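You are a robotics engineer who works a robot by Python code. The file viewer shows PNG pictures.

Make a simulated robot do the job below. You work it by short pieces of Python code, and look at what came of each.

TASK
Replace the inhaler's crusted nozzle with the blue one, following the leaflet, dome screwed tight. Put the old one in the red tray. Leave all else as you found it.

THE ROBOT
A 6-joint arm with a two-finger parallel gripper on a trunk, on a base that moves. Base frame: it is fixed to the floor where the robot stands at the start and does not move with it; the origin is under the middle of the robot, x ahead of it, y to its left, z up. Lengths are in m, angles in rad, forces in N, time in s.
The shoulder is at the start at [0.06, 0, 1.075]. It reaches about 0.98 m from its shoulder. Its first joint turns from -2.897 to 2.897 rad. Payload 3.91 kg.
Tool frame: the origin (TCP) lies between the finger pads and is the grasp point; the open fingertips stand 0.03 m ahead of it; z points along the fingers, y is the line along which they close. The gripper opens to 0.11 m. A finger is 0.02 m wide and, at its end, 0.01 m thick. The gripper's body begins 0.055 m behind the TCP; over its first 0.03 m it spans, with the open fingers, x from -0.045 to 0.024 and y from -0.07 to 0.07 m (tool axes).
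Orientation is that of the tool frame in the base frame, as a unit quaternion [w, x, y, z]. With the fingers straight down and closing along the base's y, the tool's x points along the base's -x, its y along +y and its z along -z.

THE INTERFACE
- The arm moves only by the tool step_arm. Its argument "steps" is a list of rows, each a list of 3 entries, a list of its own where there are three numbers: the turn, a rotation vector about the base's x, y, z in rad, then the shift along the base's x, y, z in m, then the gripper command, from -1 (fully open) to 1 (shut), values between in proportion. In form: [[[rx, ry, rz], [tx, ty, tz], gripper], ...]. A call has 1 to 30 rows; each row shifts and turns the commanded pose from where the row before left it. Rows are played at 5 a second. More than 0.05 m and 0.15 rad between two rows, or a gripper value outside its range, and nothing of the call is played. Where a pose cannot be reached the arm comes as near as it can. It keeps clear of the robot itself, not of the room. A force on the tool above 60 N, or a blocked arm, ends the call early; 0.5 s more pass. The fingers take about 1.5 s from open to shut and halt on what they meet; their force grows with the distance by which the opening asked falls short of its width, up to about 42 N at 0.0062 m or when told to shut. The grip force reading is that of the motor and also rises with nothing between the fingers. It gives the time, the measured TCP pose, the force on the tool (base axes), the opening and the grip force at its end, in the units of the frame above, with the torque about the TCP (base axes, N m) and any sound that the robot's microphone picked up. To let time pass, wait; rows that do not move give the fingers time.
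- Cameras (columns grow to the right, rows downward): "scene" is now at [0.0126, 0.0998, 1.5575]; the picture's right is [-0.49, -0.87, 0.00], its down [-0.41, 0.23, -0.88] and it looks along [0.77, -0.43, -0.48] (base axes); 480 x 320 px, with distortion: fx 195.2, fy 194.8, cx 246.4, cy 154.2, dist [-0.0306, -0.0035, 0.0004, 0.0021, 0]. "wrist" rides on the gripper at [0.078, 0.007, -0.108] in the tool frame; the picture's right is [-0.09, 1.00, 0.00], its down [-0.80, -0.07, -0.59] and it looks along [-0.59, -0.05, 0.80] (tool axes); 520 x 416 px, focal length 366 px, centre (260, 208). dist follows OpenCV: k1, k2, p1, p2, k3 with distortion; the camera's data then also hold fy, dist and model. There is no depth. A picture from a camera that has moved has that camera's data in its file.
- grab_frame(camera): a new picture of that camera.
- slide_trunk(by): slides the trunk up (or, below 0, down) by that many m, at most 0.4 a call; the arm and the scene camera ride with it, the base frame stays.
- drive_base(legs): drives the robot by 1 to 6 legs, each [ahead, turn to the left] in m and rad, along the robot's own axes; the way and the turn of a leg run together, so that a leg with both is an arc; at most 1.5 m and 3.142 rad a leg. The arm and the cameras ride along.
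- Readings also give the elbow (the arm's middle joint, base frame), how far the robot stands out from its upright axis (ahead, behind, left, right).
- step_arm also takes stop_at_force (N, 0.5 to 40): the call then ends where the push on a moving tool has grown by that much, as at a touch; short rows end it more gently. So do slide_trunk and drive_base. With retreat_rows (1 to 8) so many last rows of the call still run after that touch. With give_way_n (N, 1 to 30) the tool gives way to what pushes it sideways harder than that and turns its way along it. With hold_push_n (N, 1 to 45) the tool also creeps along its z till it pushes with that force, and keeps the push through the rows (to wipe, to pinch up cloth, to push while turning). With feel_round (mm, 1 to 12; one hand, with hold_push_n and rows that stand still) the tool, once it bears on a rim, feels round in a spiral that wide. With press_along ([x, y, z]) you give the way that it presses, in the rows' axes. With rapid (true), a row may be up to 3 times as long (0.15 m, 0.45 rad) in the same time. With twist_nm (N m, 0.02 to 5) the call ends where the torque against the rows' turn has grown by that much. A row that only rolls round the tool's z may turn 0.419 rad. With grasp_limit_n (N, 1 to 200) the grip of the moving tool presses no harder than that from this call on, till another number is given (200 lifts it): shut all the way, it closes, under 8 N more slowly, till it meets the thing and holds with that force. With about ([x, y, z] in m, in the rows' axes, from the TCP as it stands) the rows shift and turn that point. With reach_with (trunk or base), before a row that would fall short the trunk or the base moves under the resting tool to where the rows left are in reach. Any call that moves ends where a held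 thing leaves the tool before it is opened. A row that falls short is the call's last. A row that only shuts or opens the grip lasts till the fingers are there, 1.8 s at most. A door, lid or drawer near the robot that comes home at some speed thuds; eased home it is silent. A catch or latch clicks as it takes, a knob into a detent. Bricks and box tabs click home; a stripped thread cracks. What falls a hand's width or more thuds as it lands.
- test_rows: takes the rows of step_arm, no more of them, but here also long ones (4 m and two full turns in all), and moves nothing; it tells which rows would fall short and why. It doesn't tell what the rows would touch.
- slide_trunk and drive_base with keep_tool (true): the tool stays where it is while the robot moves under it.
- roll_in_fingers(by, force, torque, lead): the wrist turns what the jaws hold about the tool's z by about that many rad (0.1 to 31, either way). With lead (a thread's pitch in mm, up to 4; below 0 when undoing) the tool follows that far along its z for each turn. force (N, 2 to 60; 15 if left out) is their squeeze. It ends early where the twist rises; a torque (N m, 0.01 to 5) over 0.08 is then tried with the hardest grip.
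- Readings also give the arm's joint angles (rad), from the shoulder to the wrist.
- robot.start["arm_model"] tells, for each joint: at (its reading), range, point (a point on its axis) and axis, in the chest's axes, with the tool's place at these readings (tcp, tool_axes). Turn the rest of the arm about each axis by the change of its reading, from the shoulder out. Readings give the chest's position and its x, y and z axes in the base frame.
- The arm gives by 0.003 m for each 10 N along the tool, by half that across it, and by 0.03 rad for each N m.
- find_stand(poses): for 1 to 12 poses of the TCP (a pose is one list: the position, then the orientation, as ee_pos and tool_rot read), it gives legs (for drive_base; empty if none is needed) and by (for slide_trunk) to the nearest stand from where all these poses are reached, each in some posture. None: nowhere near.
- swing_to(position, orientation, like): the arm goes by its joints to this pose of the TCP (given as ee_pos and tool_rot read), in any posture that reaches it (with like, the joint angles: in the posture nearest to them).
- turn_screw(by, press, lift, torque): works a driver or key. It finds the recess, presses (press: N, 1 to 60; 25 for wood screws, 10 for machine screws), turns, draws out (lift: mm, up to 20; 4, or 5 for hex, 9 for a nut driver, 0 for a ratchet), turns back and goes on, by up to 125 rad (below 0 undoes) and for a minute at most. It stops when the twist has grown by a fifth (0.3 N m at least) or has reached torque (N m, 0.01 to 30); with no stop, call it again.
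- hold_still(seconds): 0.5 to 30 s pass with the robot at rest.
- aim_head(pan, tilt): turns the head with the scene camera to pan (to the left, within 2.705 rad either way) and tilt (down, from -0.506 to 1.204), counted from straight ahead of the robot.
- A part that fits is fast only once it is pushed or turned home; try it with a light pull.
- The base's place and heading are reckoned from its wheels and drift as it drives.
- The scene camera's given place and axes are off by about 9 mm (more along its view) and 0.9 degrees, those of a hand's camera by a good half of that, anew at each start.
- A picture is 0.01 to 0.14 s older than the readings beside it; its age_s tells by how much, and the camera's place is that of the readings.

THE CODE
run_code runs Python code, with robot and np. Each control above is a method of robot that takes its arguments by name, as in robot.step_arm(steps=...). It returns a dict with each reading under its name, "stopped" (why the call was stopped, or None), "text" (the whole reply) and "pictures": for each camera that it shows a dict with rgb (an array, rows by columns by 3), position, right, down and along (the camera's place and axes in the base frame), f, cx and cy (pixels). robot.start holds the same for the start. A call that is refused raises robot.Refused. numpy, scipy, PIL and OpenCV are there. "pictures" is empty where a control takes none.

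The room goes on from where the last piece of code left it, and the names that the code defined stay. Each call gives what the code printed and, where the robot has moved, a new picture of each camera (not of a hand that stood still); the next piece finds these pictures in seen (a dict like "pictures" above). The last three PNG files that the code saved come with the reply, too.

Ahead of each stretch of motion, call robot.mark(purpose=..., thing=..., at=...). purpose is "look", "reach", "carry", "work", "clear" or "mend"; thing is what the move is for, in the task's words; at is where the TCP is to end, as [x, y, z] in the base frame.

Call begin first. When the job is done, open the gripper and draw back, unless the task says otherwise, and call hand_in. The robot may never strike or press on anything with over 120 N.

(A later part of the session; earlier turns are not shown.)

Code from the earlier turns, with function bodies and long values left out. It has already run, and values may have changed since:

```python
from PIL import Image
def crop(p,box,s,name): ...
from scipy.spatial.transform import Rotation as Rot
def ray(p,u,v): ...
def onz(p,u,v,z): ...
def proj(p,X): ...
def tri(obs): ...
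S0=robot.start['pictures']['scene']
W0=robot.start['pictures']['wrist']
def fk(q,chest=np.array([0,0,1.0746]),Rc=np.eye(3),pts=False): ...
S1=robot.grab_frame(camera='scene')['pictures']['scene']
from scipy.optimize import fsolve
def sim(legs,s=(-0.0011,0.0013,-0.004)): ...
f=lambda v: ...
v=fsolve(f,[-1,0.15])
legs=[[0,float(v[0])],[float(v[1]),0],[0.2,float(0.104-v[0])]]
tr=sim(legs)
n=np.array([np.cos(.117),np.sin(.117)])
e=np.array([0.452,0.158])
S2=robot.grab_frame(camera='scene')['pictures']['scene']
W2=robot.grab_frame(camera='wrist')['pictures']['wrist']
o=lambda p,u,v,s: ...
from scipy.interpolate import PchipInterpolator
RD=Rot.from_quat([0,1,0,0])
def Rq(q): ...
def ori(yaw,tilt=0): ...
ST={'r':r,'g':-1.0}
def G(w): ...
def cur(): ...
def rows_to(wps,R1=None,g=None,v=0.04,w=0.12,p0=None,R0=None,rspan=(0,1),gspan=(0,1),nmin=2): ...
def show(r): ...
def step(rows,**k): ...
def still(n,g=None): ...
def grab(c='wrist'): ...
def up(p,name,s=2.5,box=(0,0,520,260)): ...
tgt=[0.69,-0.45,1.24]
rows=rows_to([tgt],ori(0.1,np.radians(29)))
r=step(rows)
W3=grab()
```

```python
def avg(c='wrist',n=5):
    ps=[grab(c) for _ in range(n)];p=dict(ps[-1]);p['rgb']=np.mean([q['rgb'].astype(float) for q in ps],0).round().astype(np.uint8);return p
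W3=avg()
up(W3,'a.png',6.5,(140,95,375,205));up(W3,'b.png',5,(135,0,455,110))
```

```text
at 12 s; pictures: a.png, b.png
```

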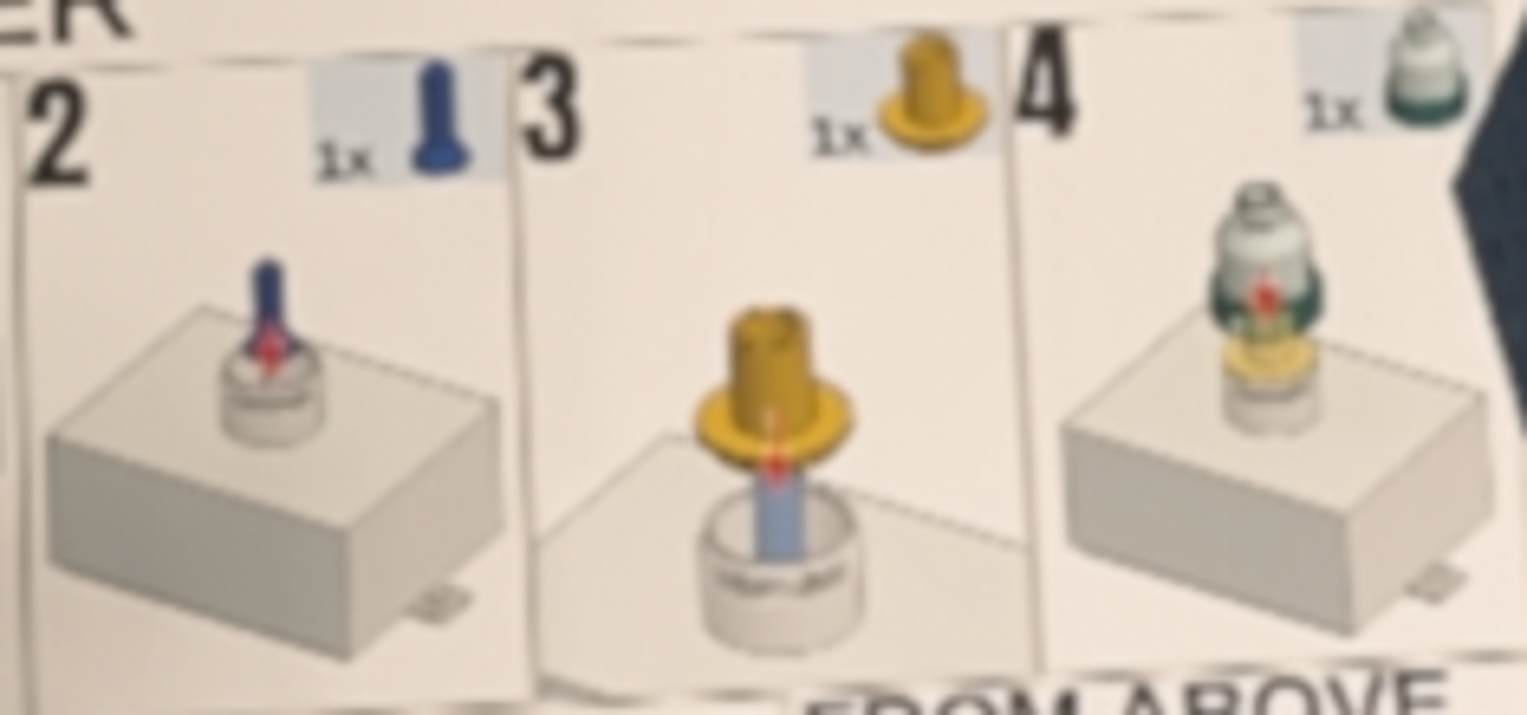

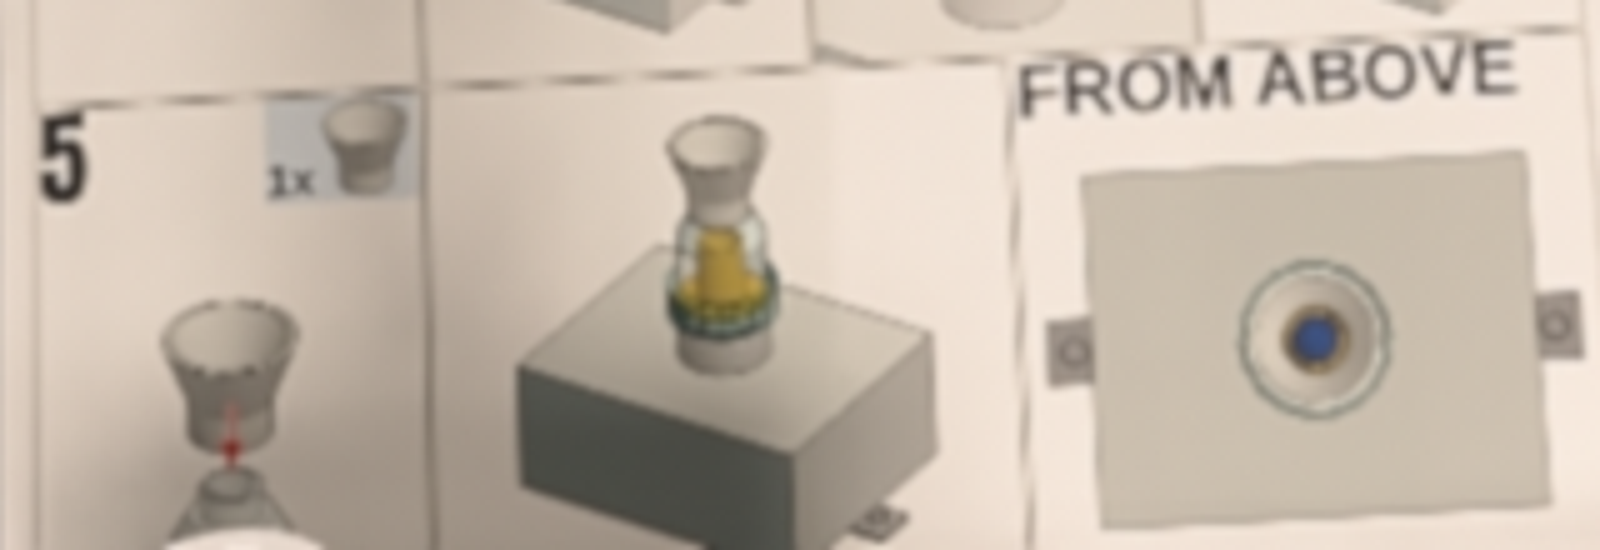

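```python
tgt=[0.67,-0.345,1.175]
robot.mark(purpose="reach",thing="mouthpiece",at=[0.70,-0.325,1.08])
r=step(rows_to([tgt],ori(0.1,np.radians(11))))
W4=avg();up(W4,'a.png',3.5,(60,0,480,260));S4=avg('scene');crop(S4,(220,130,300,210),10,'b.png')
```

```text
{'t': 13.4, 'stopped': None, 'ee_pos': [0.6712, -0.3452, 1.1745], 'tool_rot': [0.099, -0.05, 0.994, 0.004], 'ft_force': [0.3, 0.5, -0.8], 'wrist_torque': [-0.02, -0.02, 0.0], 'gripper_width': 0.11, 'finger_force': 0.0, 'joint angles': [0.565, -0.094, 0.0, 2.039, 0.119, 1.03, -0.609]}
  > joints allow a turn about the tool's z of: [3.491, -2.269]
at 13 s; pictures: scene, wrist, a.png, b.png
```

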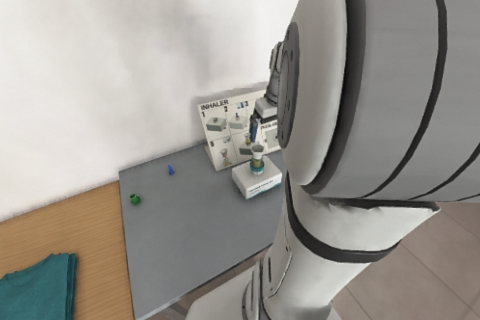

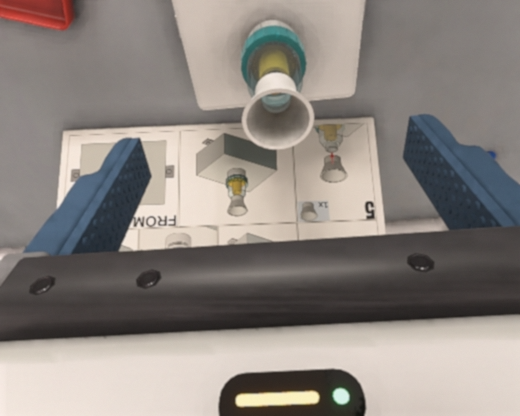

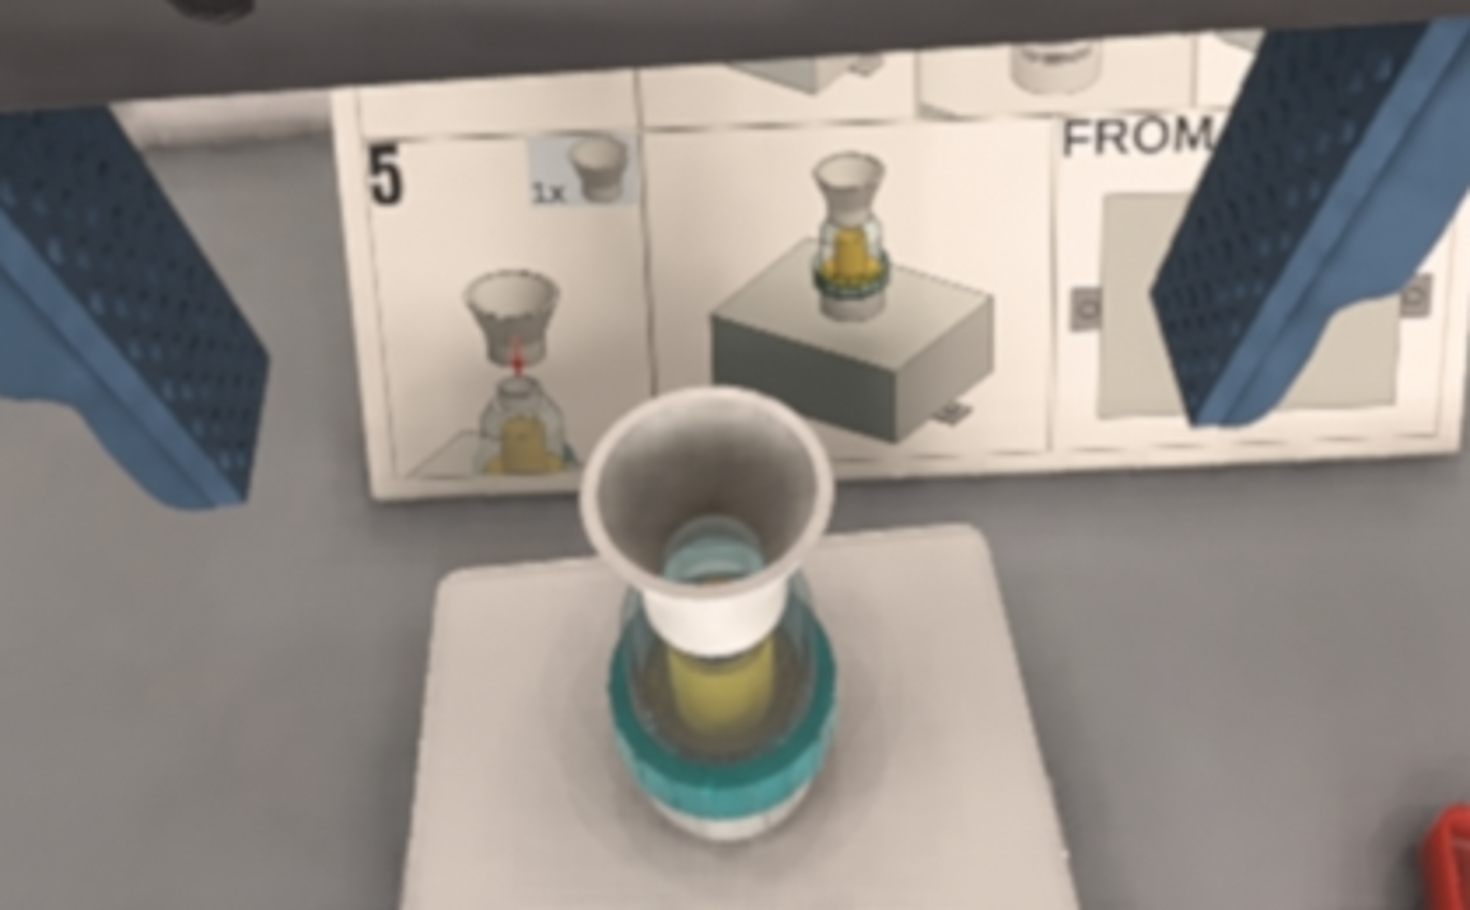

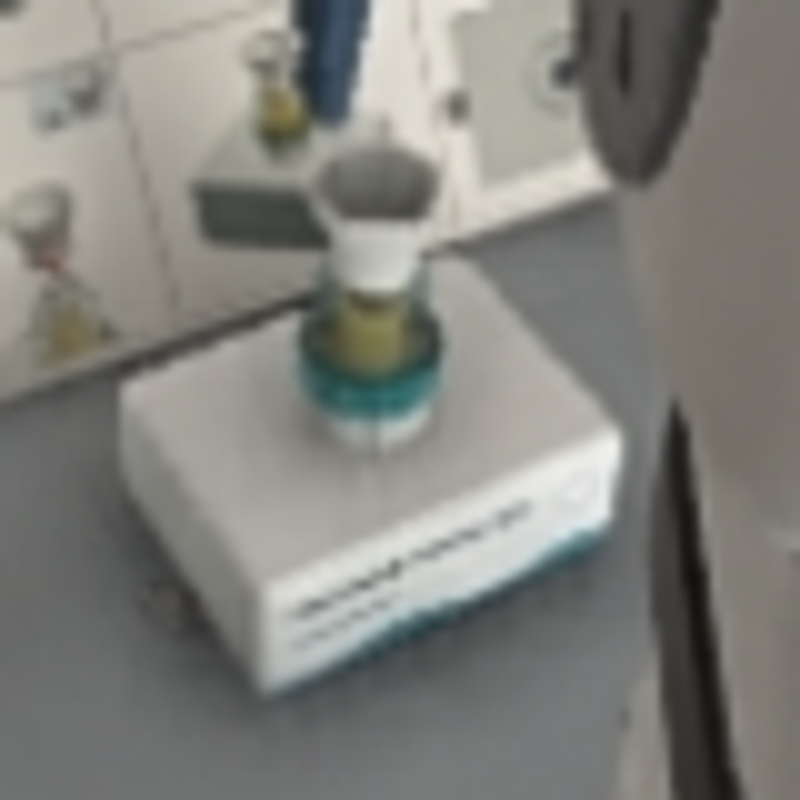

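```python
def attach(p,r=None):
    r=ST['r'] if r is None else r
    p['tp']=np.array(r['ee_pos']);p['tR']=Rq(r['tool_rot']).as_matrix();return p
attach(W4)
Rt=W4['tR'];camp=Rt.T@(W4['position']-W4['tp']);camR=Rt.T@np.stack([W4['right'],W4['down'],W4['along']],1)
print(camp,camR)
R0=RD.as_matrix();camp0=R0.T@(W0['position']-robot.start['ee_pos']);camR0=R0.T@np.stack([W0['right'],W0['down'],W0['along']],1);print(camp0,camR0)
tips=np.array([[.01,-.055,.03],[-.01,-.055,.03],[.01,.055,.03],[-.01,.055,.03]])
print(proj(W4,tips@Rt.T+W4['tp']))
print('mouth',tri([(W4,278,119),(S4,256.8,147.8)]),tri([(W4,278,119),(S4,256.8,147.8),o(S0,761,490,3)]))
def grid(p,box,s,name,stepp=10,marks=None):
    from PIL import ImageDraw
    im=Image.fromarray(p['rgb']).crop(box);im=im.resize((int(im.width*s),int(im.height*s)),Image.BICUBIC);d=ImageDraw.Draw(im)
    for u in range(box[0]-box[0]%stepp+stepp,box[2],stepp):
        x=(u-box[0]+.5)*s;d.line([x,0,x,8],fill=(255,0,0));d.text((x+2,8),str(u),fill=(255,0,0))
        for v in range(box[1]-box[1]%stepp+stepp,box[3],stepp):
            y=(v-box[1]+.5)*s;d.ellipse([x-1,y-1,x+1,y+1],fill=(255,0,0))
    for v in range(box[1]-box[1]%stepp+stepp,box[3],stepp):
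        y=(v-box[1]+.5)*s;d.line([0,y,8,y],fill=(255,0,0));d.text((10,y-5),str(v),fill=(255,0,0))
    for m in (marks or []):
        for u,v in m:
            x=(u-box[0]+.5)*s;y=(v-box[1]+.5)*s;d.ellipse([x-1.2,y-1.2,x+1.2,y+1.2],fill=(255,0,255))
    im.save(name)
grid(W3,(80,120,170,260),7,'a.png');grid(W3,(385,100,490,240),7,'b.png');grid(W4,(220,10,330,160),7,'c.png')
```

```text
[ 0.0776  0.0075 -0.1089] [[-0.0907 -0.8008 -0.5921]
 [ 0.9959 -0.0728 -0.0541]
 [ 0.0002 -0.5945  0.804 ]]
[ 0.0787  0.0067 -0.1089] [[-0.0875 -0.8012 -0.5918]
 [ 0.9961 -0.071  -0.0511]
 [-0.0011 -0.594   0.8044]]
[[127.6113 151.4987]
 [140.98   190.6125]
 [391.0735 129.5999]
 [385.5572 171.7699]]
mouth (array([ 0.7135, -0.3287,  1.0679]), [array([3.5, 7.6]), array([1. , 1.1])]) (array([ 0.7123, -0.3298,  1.0668]), [array([1.7, 5.1]), array([1.4, 1.4]), array([-0.7, -0.5])])
at 13 s; pictures: a.png, b.png, c.png
```

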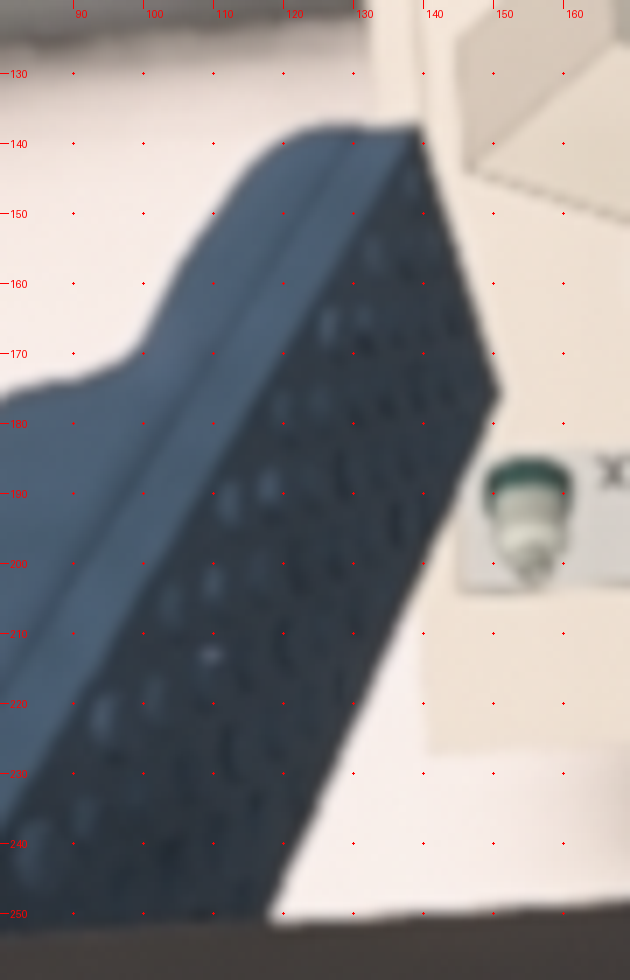

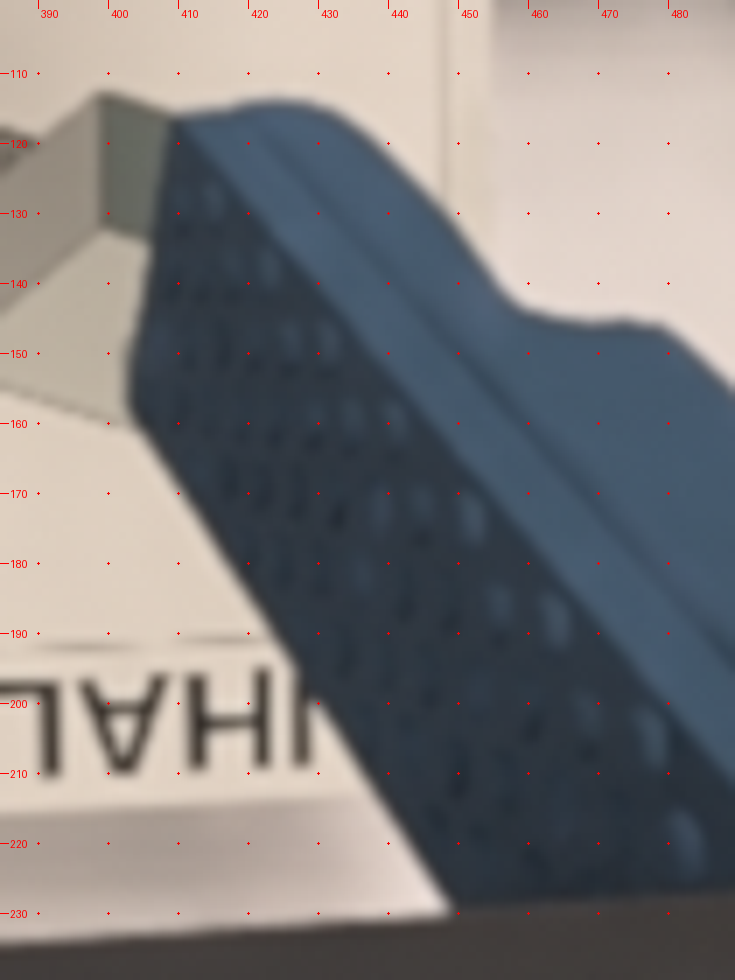

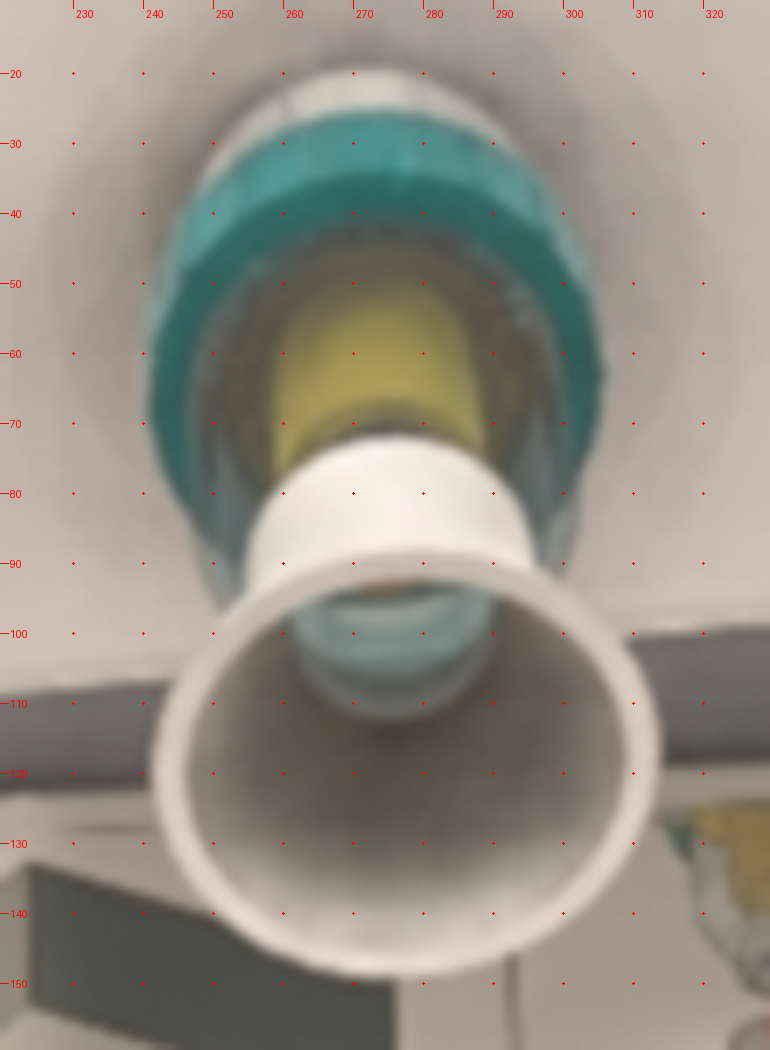

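```python
from scipy.optimize import least_squares
from scipy.ndimage import map_coordinates, gaussian_filter
rr=robot.grab_frame(camera='wrist');print([k for k in rr if k!='pictures']);print(rr['text'])
def camRp(p): 
    R=np.stack([p['right'],p['down'],p['along']],1);u,_,vt=np.linalg.svd(R);return u@vt,np.array(p['position'],float)
u_,_,vt_=np.linalg.svd(camR0);camR0=u_@vt_
def toolpose(p):
    R,t=camRp(p);Rt=R@camR0.T;return t-Rt@camp0,Rt
for p in (W2,W3,W4): a,b=toolpose(p);print(a,Rot.from_matrix(b).as_quat())
def edge_pts(p,a,b,n=15,hw=4,ch=None):
    im=p['rgb'].astype(float);im=im.mean(2) if ch is None else im@np.array(ch,float)
    a=np.array(a,float);b=np.array(b,float);d=(b-a)/np.linalg.norm(b-a);nn=np.array([-d[1],d[0]]);out=[]
    s=np.arange(-hw,hw+.01,.1)
    for t in np.linspace(0.08,0.92,n):
        c=a+(b-a)*t
        pr=np.mean([map_coordinates(im,[(c+k*d)[1]+s*nn[1],(c+k*d)[0]+s*nn[0]],order=3) for k in(-1,0,1)],0)
        g=np.abs(np.gradient(pr));i=g.argmax();w=np.where((g>0.5*g[i])&(abs(s-s[i])<2),g-0.5*g[i],0);out.append(c+nn*(w@s/w.sum()))
    return np.array(out)
FE={}
for k,(a,b) in {(.01,-.055):((139.3,137.3),(80,236)),(-.01,-.055):((151.2,176),(118,250)),(.01,.055):((409,116),(489,210)),(-.01,.055):((402.3,157),(449,230))}.items():
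    e=edge_pts(W3,a,b);FE[k]=e;c=np.polyfit(e[:,1],e[:,0],1);print(k,c,np.std(np.polyval(c,e[:,1])-e[:,0]))
tipobs=np.array([(139.3,137.3),(151.2,176),(409,116),(402.3,157)])
F=365.9
def pj_tool(x,X):
    R=camR0@Rot.from_rotvec(x[:3]).as_matrix();c=(np.atleast_2d(X)-camp0-x[3:6])@R
    return c[:,:2]/c[:,2:]*F+[260,208]
def fres(x,hw=.01,zt=.03,hy=.055):
    T=np.array([[hw,-hy,zt],[-hw,-hy,zt],[hw,hy,zt],[-hw,hy,zt]])
    res=[(pj_tool(x,T)-tipobs).ravel()]
    for (sx,sy),e in FE.items():
        a,b=pj_tool(x,[[np.sign(sx)*hw,np.sign(sy)*hy,zt],[np.sign(sx)*hw,np.sign(sy)*hy,-.02]]);d=(b-a)/np.linalg.norm(b-a);res.append((e-a)@[-d[1],d[0]]*.5)
    return np.concatenate(res)
s=least_squares(fres,np.zeros(6));print(s.x,np.degrees(s.x[:3]),np.std(s.fun),s.fun[:8])
s=least_squares(lambda x:fres(x,x[6]),np.r_[np.zeros(6),.01]);print(s.x,np.degrees(s.x[:3]),np.std(s.fun),s.fun[:8])
```

```text
['stopped', 'text', 'taken']
taken
[ 0.4972 -0.5868  1.1823] [-0.0535  0.9986 -0.0007 -0.0005]
[ 0.6915 -0.4504  1.2422] [-0.0494  0.9673  0.012   0.2484]
[ 0.6723 -0.3447  1.1748] [-0.0483  0.9939  0.0035  0.0993]
(0.01, -0.055) [ -0.5914 220.3361] 0.08602392262390667
(-0.01, -0.055) [ -0.4469 229.7693] 0.08548326756566897
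(0.01, 0.055) [  0.8333 312.9838] 0.10240724994925873
(-0.01, 0.055) [  0.6429 301.0687] 0.7517650156009814
[-0.0126  0.0042 -0.0013 -0.0055 -0.0067  0.0004] [-0.7221  0.2384 -0.0736] 0.5663073869333544 [-0.5883 -1.2936  0.2411  0.9556  0.5212 -1.6823 -0.2979  1.2883]
[-0.0037  0.0037 -0.0019 -0.0067 -0.0067 -0.0003  0.0094] [-0.2126  0.2113 -0.1075] 0.1678837688991423 [-0.0361 -0.088  -0.0516 -0.002   0.1217 -0.305  -0.1359  0.3066]
at 13 s; pictures: none, as the robot has not moved
```

```python
print(ST['r']['pictures'].keys())
pw=ST['r']['pictures'].get('wrist')
if pw: print({k:v for k,v in pw.items() if k!='rgb'})
print({k:v for k,v in W4.items() if k not in('rgb',)})
print(ST['r']['ee_pos'],ST['r']['joint angles'],ST['r']['chest position'],ST['r']['chest axes'])
CAL=s.x[:6].copy()
def cal(p,x=None):
    x=CAL if x is None else x
    tp,Rt=toolpose(p);R=Rt@camR0@Rot.from_rotvec(x[:3]).as_matrix()
    q=dict(p);q['position']=tp+Rt@(camp0+x[3:6]);q['right'],q['down'],q['along']=R.T;return q
print('mouth',tri([(cal(W4),277.5,118.5),(S4,256.8,147.8)]),tri([(cal(W4),277.5,118.5),(S4,256.8,147.8),o(S0,761,490,3)]))
grid(W3,(120,0,470,230),4,'a.png');grid(W4,(50,100,400,260),4,'b.png')
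```

```text
dict_keys([])
{'position': array([ 0.5734, -0.3473,  1.266 ]), 'right': array([-0.0112,  0.9998,  0.0158]), 'down': array([ 0.6717, -0.0041,  0.7409]), 'along': array([ 0.7408,  0.0189, -0.6714]), 'f': 365.9, 'cx': 260.0, 'cy': 208.0, 'age_s': 0.138, 'tp': array([ 0.6712, -0.3452,  1.1745]), 'tR': array([[-0.9754, -0.1002,  0.1963],
       [-0.0986,  0.995 ,  0.0178],
       [-0.1971, -0.0019, -0.9804]])}
[0.6712, -0.3452, 1.1745] [0.565, -0.094, 0.0, 2.039, 0.119, 1.03, -0.609] [0.2488, -0.1966, 1.074] [[0.9942, 0.1075, 0.0002], [-0.1075, 0.9942, 0.0], [-0.0002, 0.0, 1.0]]
mouth (array([ 0.7279, -0.3342,  1.0565]), [array([1.9, 4.4]), array([0.6, 0.6])]) (array([ 0.7239, -0.3354,  1.0586]), [array([0.6, 1.2]), array([1.4, 0.8]), array([-0.9, -0.4])])
at 13 s; pictures: a.png, b.png
```

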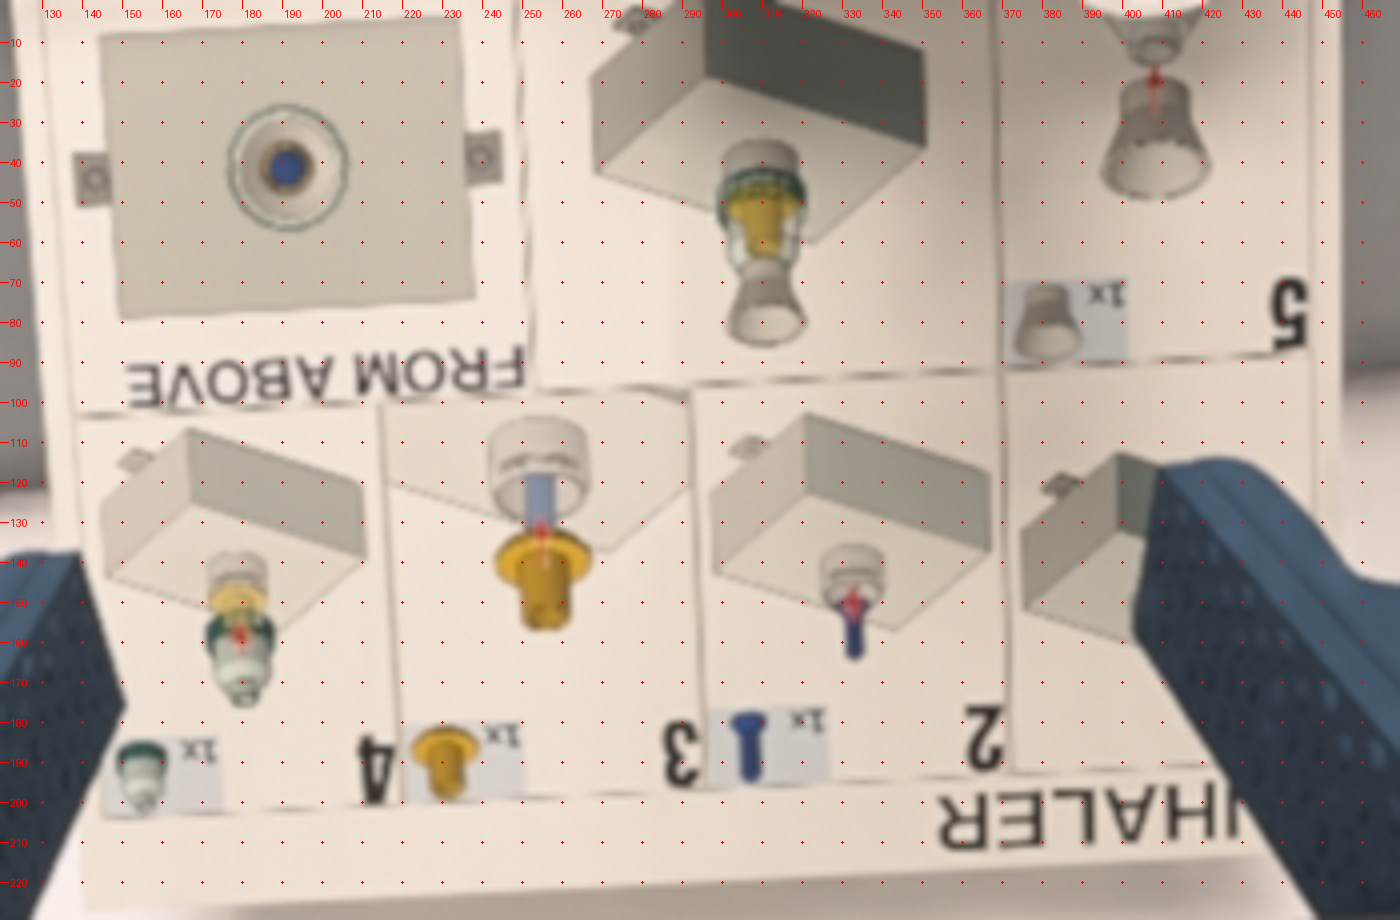

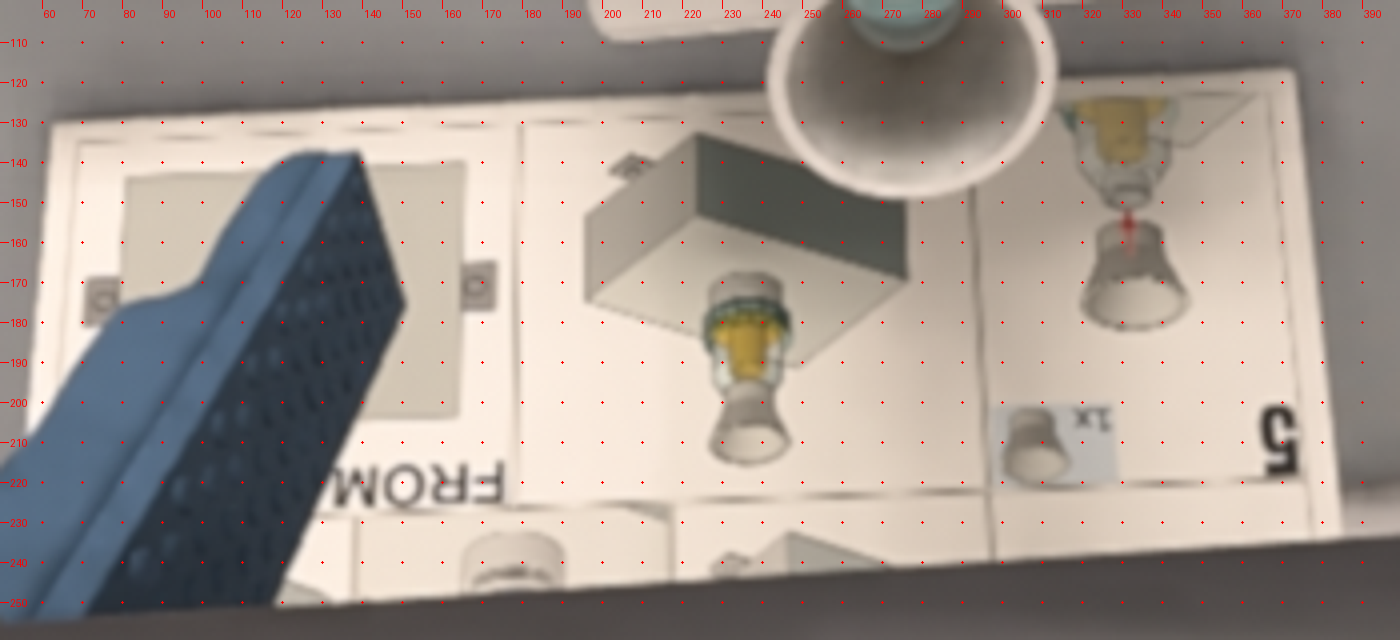

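```python
for a,b in [((296,18.5),(223.3,153.2)),((351,36.3),(276.5,169.3)),((268.5,43),(195.7,174.7)),((239.3,39),(169.2,171)),((408,19.5),(331.5,155.5)),((143.3,44.3),(75.3,175))]:
    print(tri([(cal(W3),*a),(cal(W4),*b)]))
tgt=[0.722,-0.335,1.115]
r=step(rows_to([[0.71,-0.337,1.145],tgt],ori(0.1),g=G(0.085),v=0.03))
W5=attach(avg());grid(W5,(190,20,370,250),5,'a.png')
print(toolpose(W5)[0])
```

```text
(array([ 0.8937, -0.3903,  0.8922]), [array([-0.2, -2.5]), array([0.3, 2.1])])
(array([ 0.903 , -0.3205,  0.9134]), [array([-0.1, -2.4]), array([0.3, 2.1])])
(array([ 0.9091, -0.4258,  0.9173]), [array([-0.3, -2.5]), array([0.3, 2.2])])
(array([ 0.9136, -0.4627,  0.9049]), [array([-0.3, -2.3]), array([0.3, 2. ])])
(array([ 0.8907, -0.2484,  0.8994]), [array([ 0., -2.]), array([0.2, 1.7])])
(array([ 0.916 , -0.5855,  0.9104]), [array([-0.6, -2.5]), array([0.4, 2.2])])
{'t': 14.8, 'stopped': None, 'ee_pos': [0.7208, -0.3323, 1.1157], 'tool_rot': [-0.004, -0.049, 0.999, 0.001], 'ft_force': [0.2, 0.6, -0.6], 'wrist_torque': [-0.02, -0.01, 0.02], 'gripper_width': 0.085, 'finger_force': 0.0, 'joint angles': [0.44, 0.143, 0.0, 1.929, -0.003, 1.077, -0.429]}
  > joints allow a turn about the tool's z of: [3.316, -2.443]
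[ 0.7228 -0.332   1.1163]
at 15 s; pictures: scene, wrist, a.png
```

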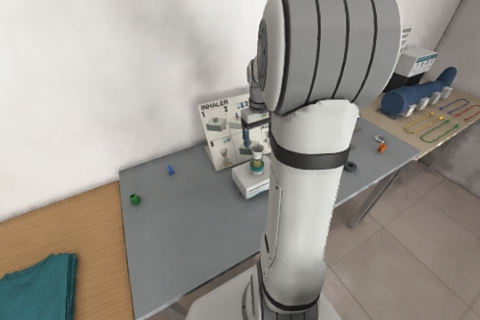

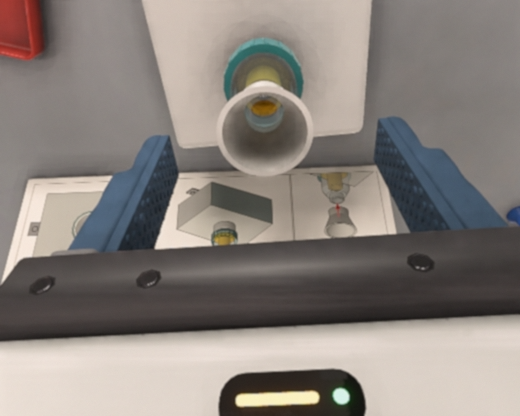

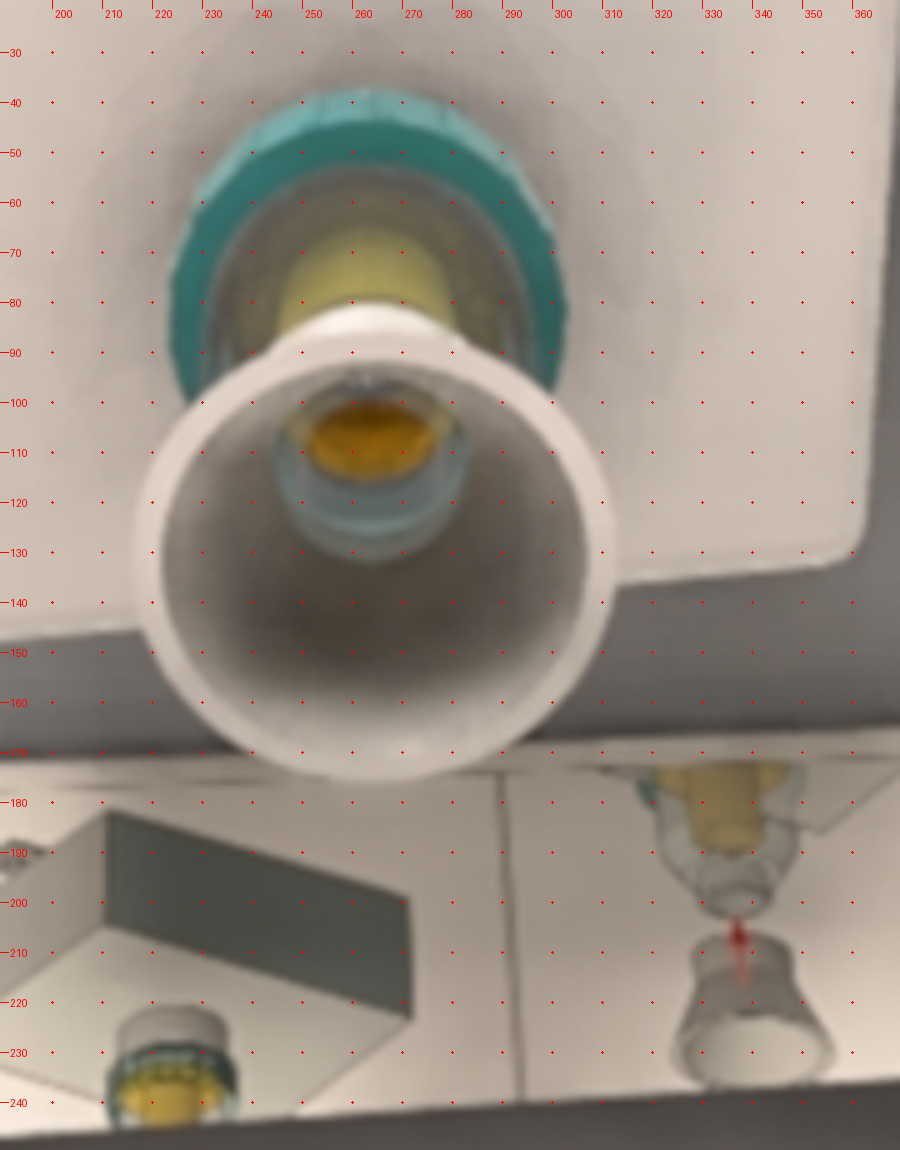

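```python
def rest(t=0.5):
    r=robot.hold_still(seconds=t);ST['r']=r;show(r);return r
r=rest()
p=grab();a,b=toolpose(p);print(a,Rot.from_matrix(b).as_quat(),p['position'],W5['position'])
print(fk(r['joint angles'],np.array(r['chest position']),np.array(r['chest axes']).T))
grid(W5,(10,120,420,260),3.7,'a.png');grid(W5,(0,0,200,160),5,'b.png');grid(W4,(0,0,220,140),5,'c.png')
```

```text
{'t': 15.3, 'stopped': None, 'ee_pos': [0.7209, -0.3324, 1.1155], 'tool_rot': [-0.003, -0.049, 0.999, 0.001], 'ft_force': [-1.0, -0.3, 0.3], 'wrist_torque': [-0.04, -0.02, 0.01], 'gripper_width': 0.085, 'finger_force': 0.2, 'joint angles': [0.44, 0.143, 0.0, 1.929, -0.002, 1.077, -0.429]}
  > mean force: [0.18, 0.12, 0.03]
[ 0.7229 -0.3321  1.1161] [-0.0483  0.9988  0.0004 -0.0027] [ 0.6445 -0.3331  1.2254] [ 0.6445 -0.333   1.2257]
(array([ 0.7204, -0.3326,  1.1151]), array([[-0.9952, -0.0975, -0.0077],
       [-0.0975,  0.9952,  0.0006],
       [ 0.0076,  0.0013, -1.    ]]))
at 15 s; pictures: scene, wrist, a.png, b.png, c.png
```

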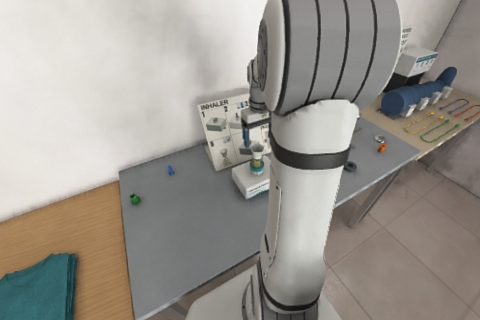

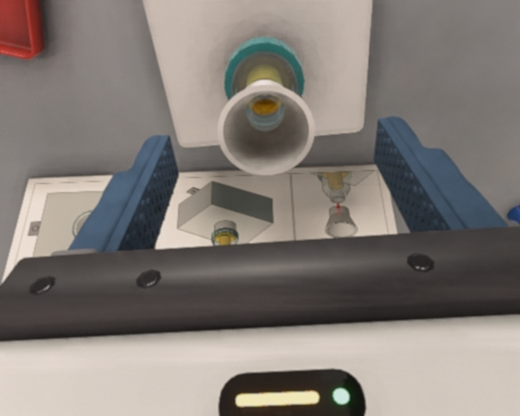

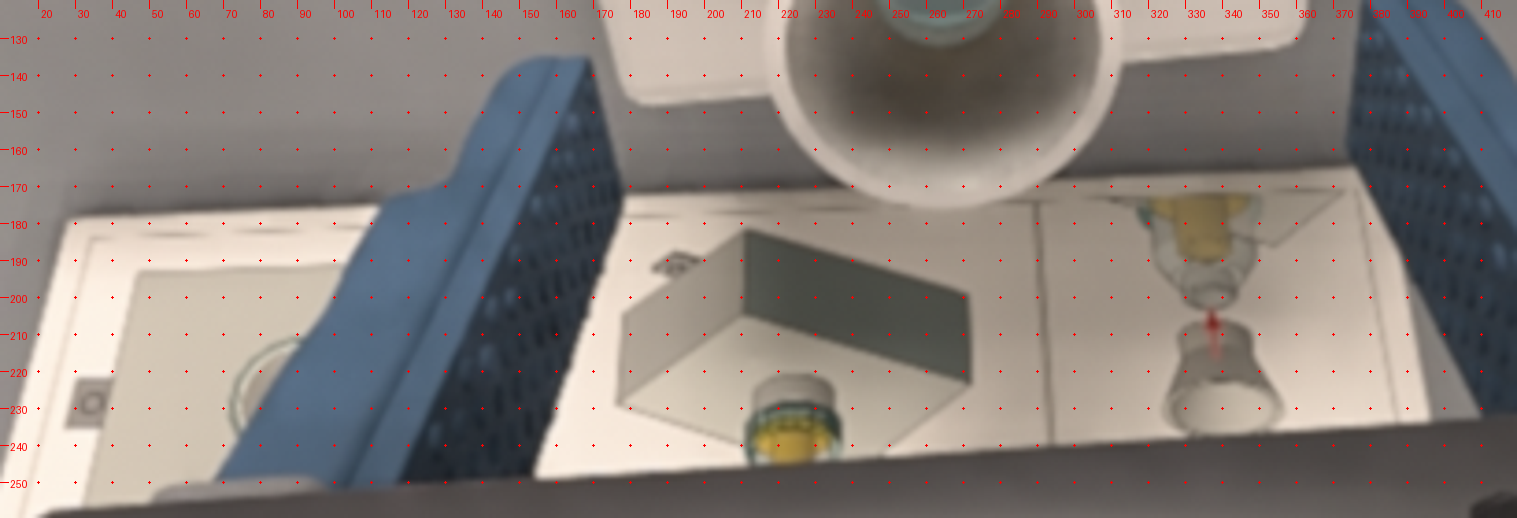

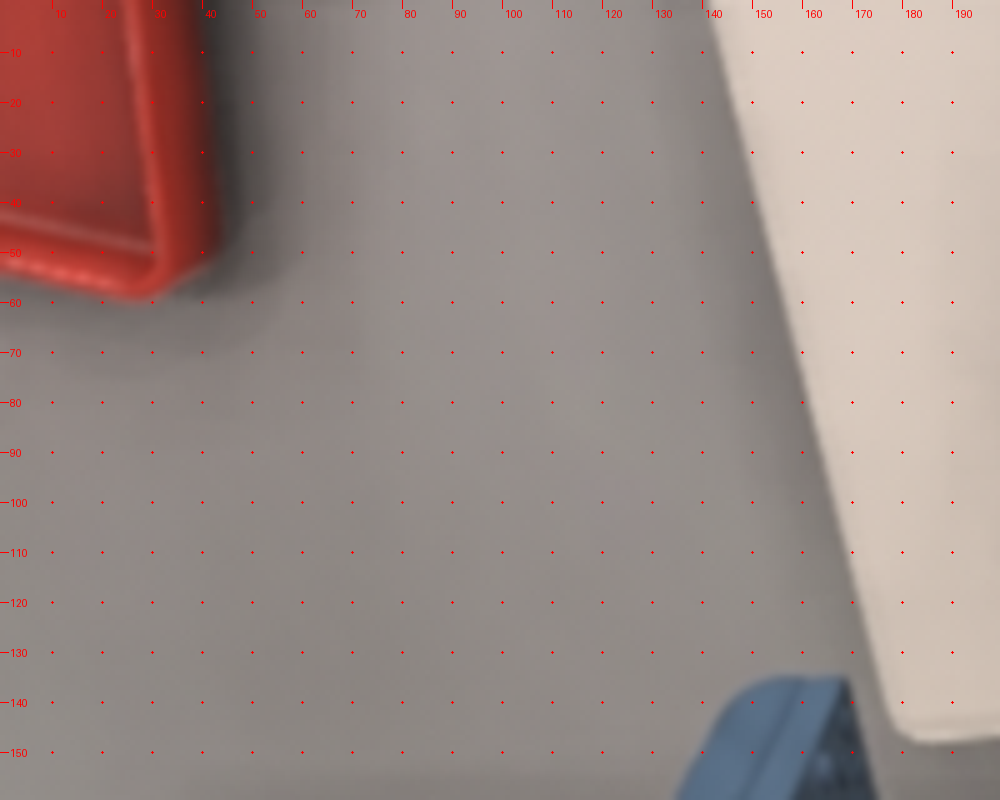

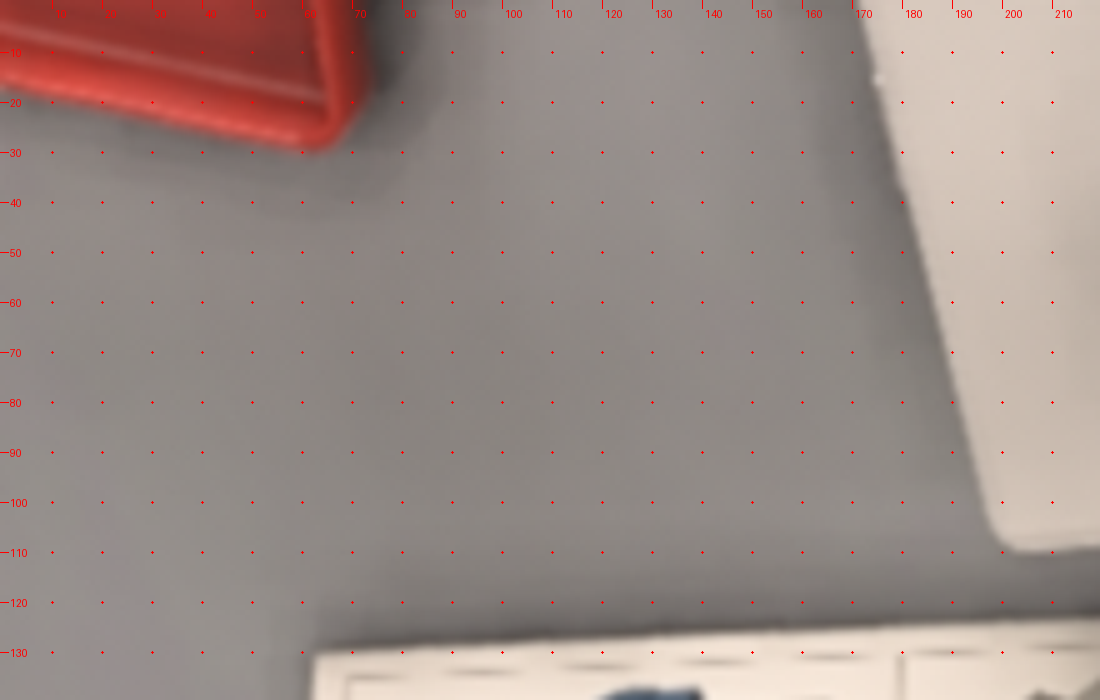

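```python
LOG=[]
def snap(n=4):
    p=attach(avg('wrist',n));p['w']=ST['r']['gripper_width'];LOG.append(p);return p
W5b=snap()
attach(W3,{'ee_pos':[0.6904,-0.4514,1.2417],'tool_rot':[0.249,-0.049,0.967,0.012]});attach(W2,{'ee_pos':[0.4958,-0.5873,1.1814],'tool_rot':[0,-0.053,0.999,0]});attach(W0,robot.start)
LOG=[W0,W2,W3,W4,W5b]
def camp1(): return np.mean([toolpose(p)[1].T@(p['position']-p['tp']) for p in LOG],0)
def tpose(p):
    _,Rt=toolpose(p);return 0.5*(p['position']-Rt@CP1)+0.5*p['tp'],Rt
CP1=camp1();print(CP1)
def cal(p,x=None):
    x=CAL if x is None else x
    tp,Rt=tpose(p);R=Rt@camR0@Rot.from_rotvec(x[:3]).as_matrix()
    q=dict(p);q['position']=tp+Rt@(camp0+x[3:6]);q['right'],q['down'],q['along']=R.T;return q
def circ(c,r,a0=0,a1=360,n=60):
    a=np.radians(np.linspace(a0,a1,n));return np.array(c)+r*np.stack([np.cos(a),np.sin(a),0*a],1)
def ell_edges(p,c,ax,angs,hw=2.5,ch=None,sign=0):
    im=p['rgb'].astype(float);im=im.mean(2) if ch is None else im@np.array(ch,float)
    s=np.arange(-hw,hw+.01,.1);out=[]
    for a in np.radians(angs):
        q=np.array(c)+np.array(ax)*[np.cos(a),np.sin(a)];nn=np.array([np.cos(a)/ax[0],np.sin(a)/ax[1]]);nn/=np.linalg.norm(nn);d=np.array([-nn[1],nn[0]])
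        pr=np.mean([map_coordinates(im,[(q+k*d)[1]+s*nn[1],(q+k*d)[0]+s*nn[0]],order=3) for k in(-1,0,1)],0)
        g=np.gradient(pr);g=np.abs(g) if sign==0 else g*sign;i=g.argmax()
        if i<2 or i>len(s)-3 or g[i]<0.25: continue
        w=np.where((g>0.6*g[i])&(abs(s-s[i])<1.5),g-0.6*g[i],0);out.append(q+nn*(w@s/w.sum()))
    return np.array(out)
def cres(q,pts,c,r):
    R,t=camRp(q);d=np.c_[(pts-[260,208])/F,np.ones(len(pts))]@R.T
    k=(c[2]-t[2])/d[:,2];X=t+d*k[:,None]
    return (np.linalg.norm(X[:,:2]-c[:2],axis=1)-r)*F/k
def fitc(obs,x0):
    s=least_squares(lambda x:np.concatenate([cres(cal(p),e,x[:3],x[3]) for p,e in obs]),x0,loss='soft_l1',f_scale=.4,x_scale=.001);return s.x,np.std(s.fun)
A=np.arange(0,360,6)
m4=ell_edges(W4,(277.5,118.5),(36.3,30.7),A,sign=-1);m5=ell_edges(W5b,(266,129.5),(48,45.5),A,sign=-1)
TEAL=[-1,.5,.5]
r4=ell_edges(W4,(273.3,65),(32.3,31),np.r_[np.arange(-200,-165,5),np.arange(-15,25,5)],ch=TEAL,sign=-1);r4=np.vstack([r4,ell_edges(W4,(273.3,65),(32.3,31),np.arange(-150,-40,6),sign=1,ch=[0,1,0])])
r5=ell_edges(W5b,(264.5,82),(39.7,40),np.r_[np.arange(-200,-170,5),np.arange(-10,20,5)],ch=TEAL,sign=-1);r5=np.vstack([r5,ell_edges(W5b,(264.5,82),(39.7,40),np.arange(-150,-40,6),sign=1,ch=[0,1,0])])
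print(fitc([(W4,m4),(W5b,m5)],[.724,-.335,1.058,.024]));print(fitc([(W4,r4),(W5b,r5)],[.724,-.335,.98,.027]))
grid(W4,(220,10,330,160),6,'a.png',marks=[m4,r4]);grid(W5b,(200,20,330,190),6,'b.png',marks=[m5,r5])
```

```text
[ 0.0775  0.007  -0.1092]
(array([ 0.7352, -0.3348,  1.0411,  0.0264]), np.float64(0.47769608972493577))
(array([ 0.734 , -0.3348,  0.9629,  0.0281]), np.float64(0.22502642430216083))
at 15 s; pictures: a.png, b.png
```

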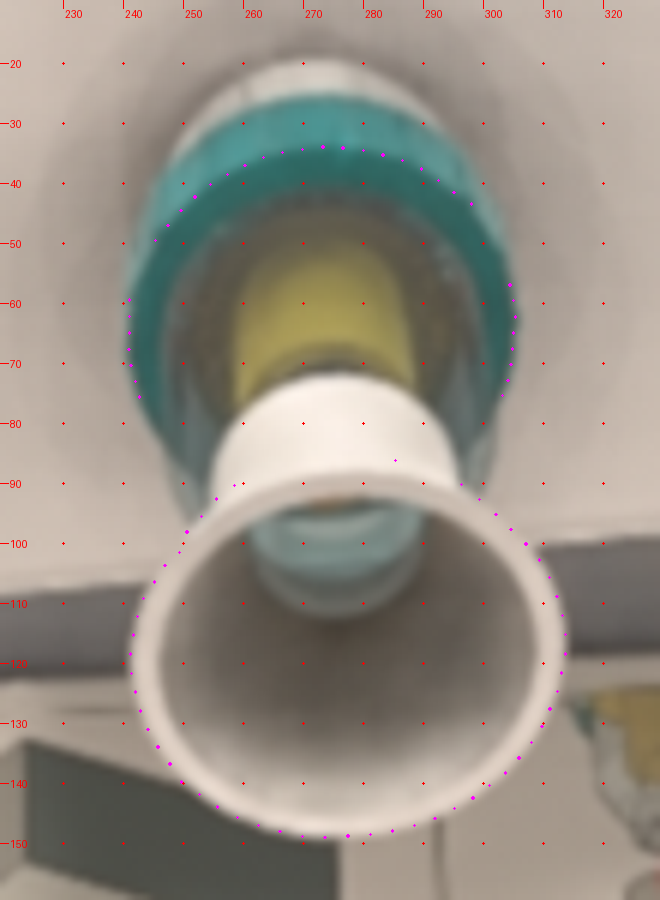

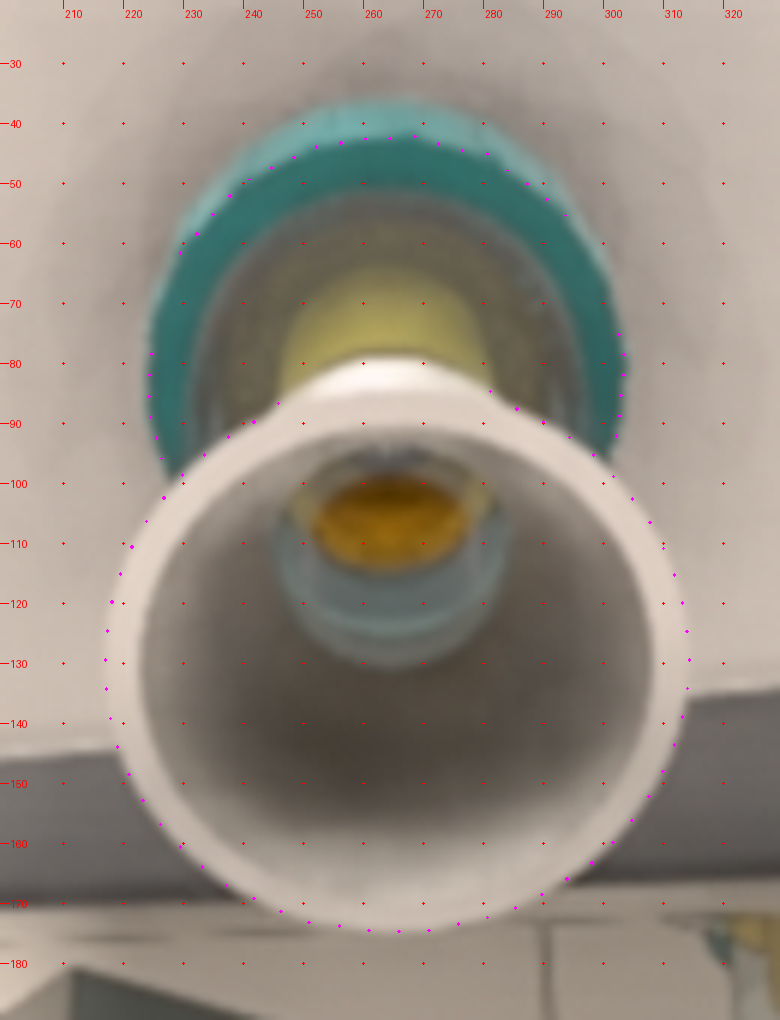

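```python
tgt=[0.733,-0.335,1.078]
robot.mark(purpose="reach",thing="mouthpiece",at=[0.734,-0.335,1.05])
r=step(rows_to([tgt],ori(-0.8),g=G(0.08),v=0.03,w=0.14)+still(2,G(0.08)))
W6=snap();print(tpose(W6)[0],toolpose(W6)[0])
q=cal(W6)
grid(W6,(180,20,380,250),5,'a.png',marks=[proj(q,circ([0.7352,-0.3348,1.0411],.0264)),proj(q,circ([0.734,-0.3348,.9629],.0281))])
```

```text
{'t': 17.5, 'stopped': None, 'ee_pos': [0.7316, -0.3362, 1.0769], 'tool_rot': [0.002, 0.388, 0.922, -0.001], 'ft_force': [0.4, 0.0, -1.0], 'wrist_torque': [-0.02, -0.01, 0.01], 'gripper_width': 0.0801, 'finger_force': 0.1, 'joint angles': [0.438, 0.206, 0.0, 1.96, -0.003, 0.97, 0.468]}
  > mean force: [-0.07, -0.41, -0.15]
  > joints allow a turn about the tool's z of: [2.443, -3.491]
[ 0.7316 -0.3354  1.077 ] [ 0.7326 -0.3353  1.0773]
at 18 s; pictures: scene, wrist, a.png
```

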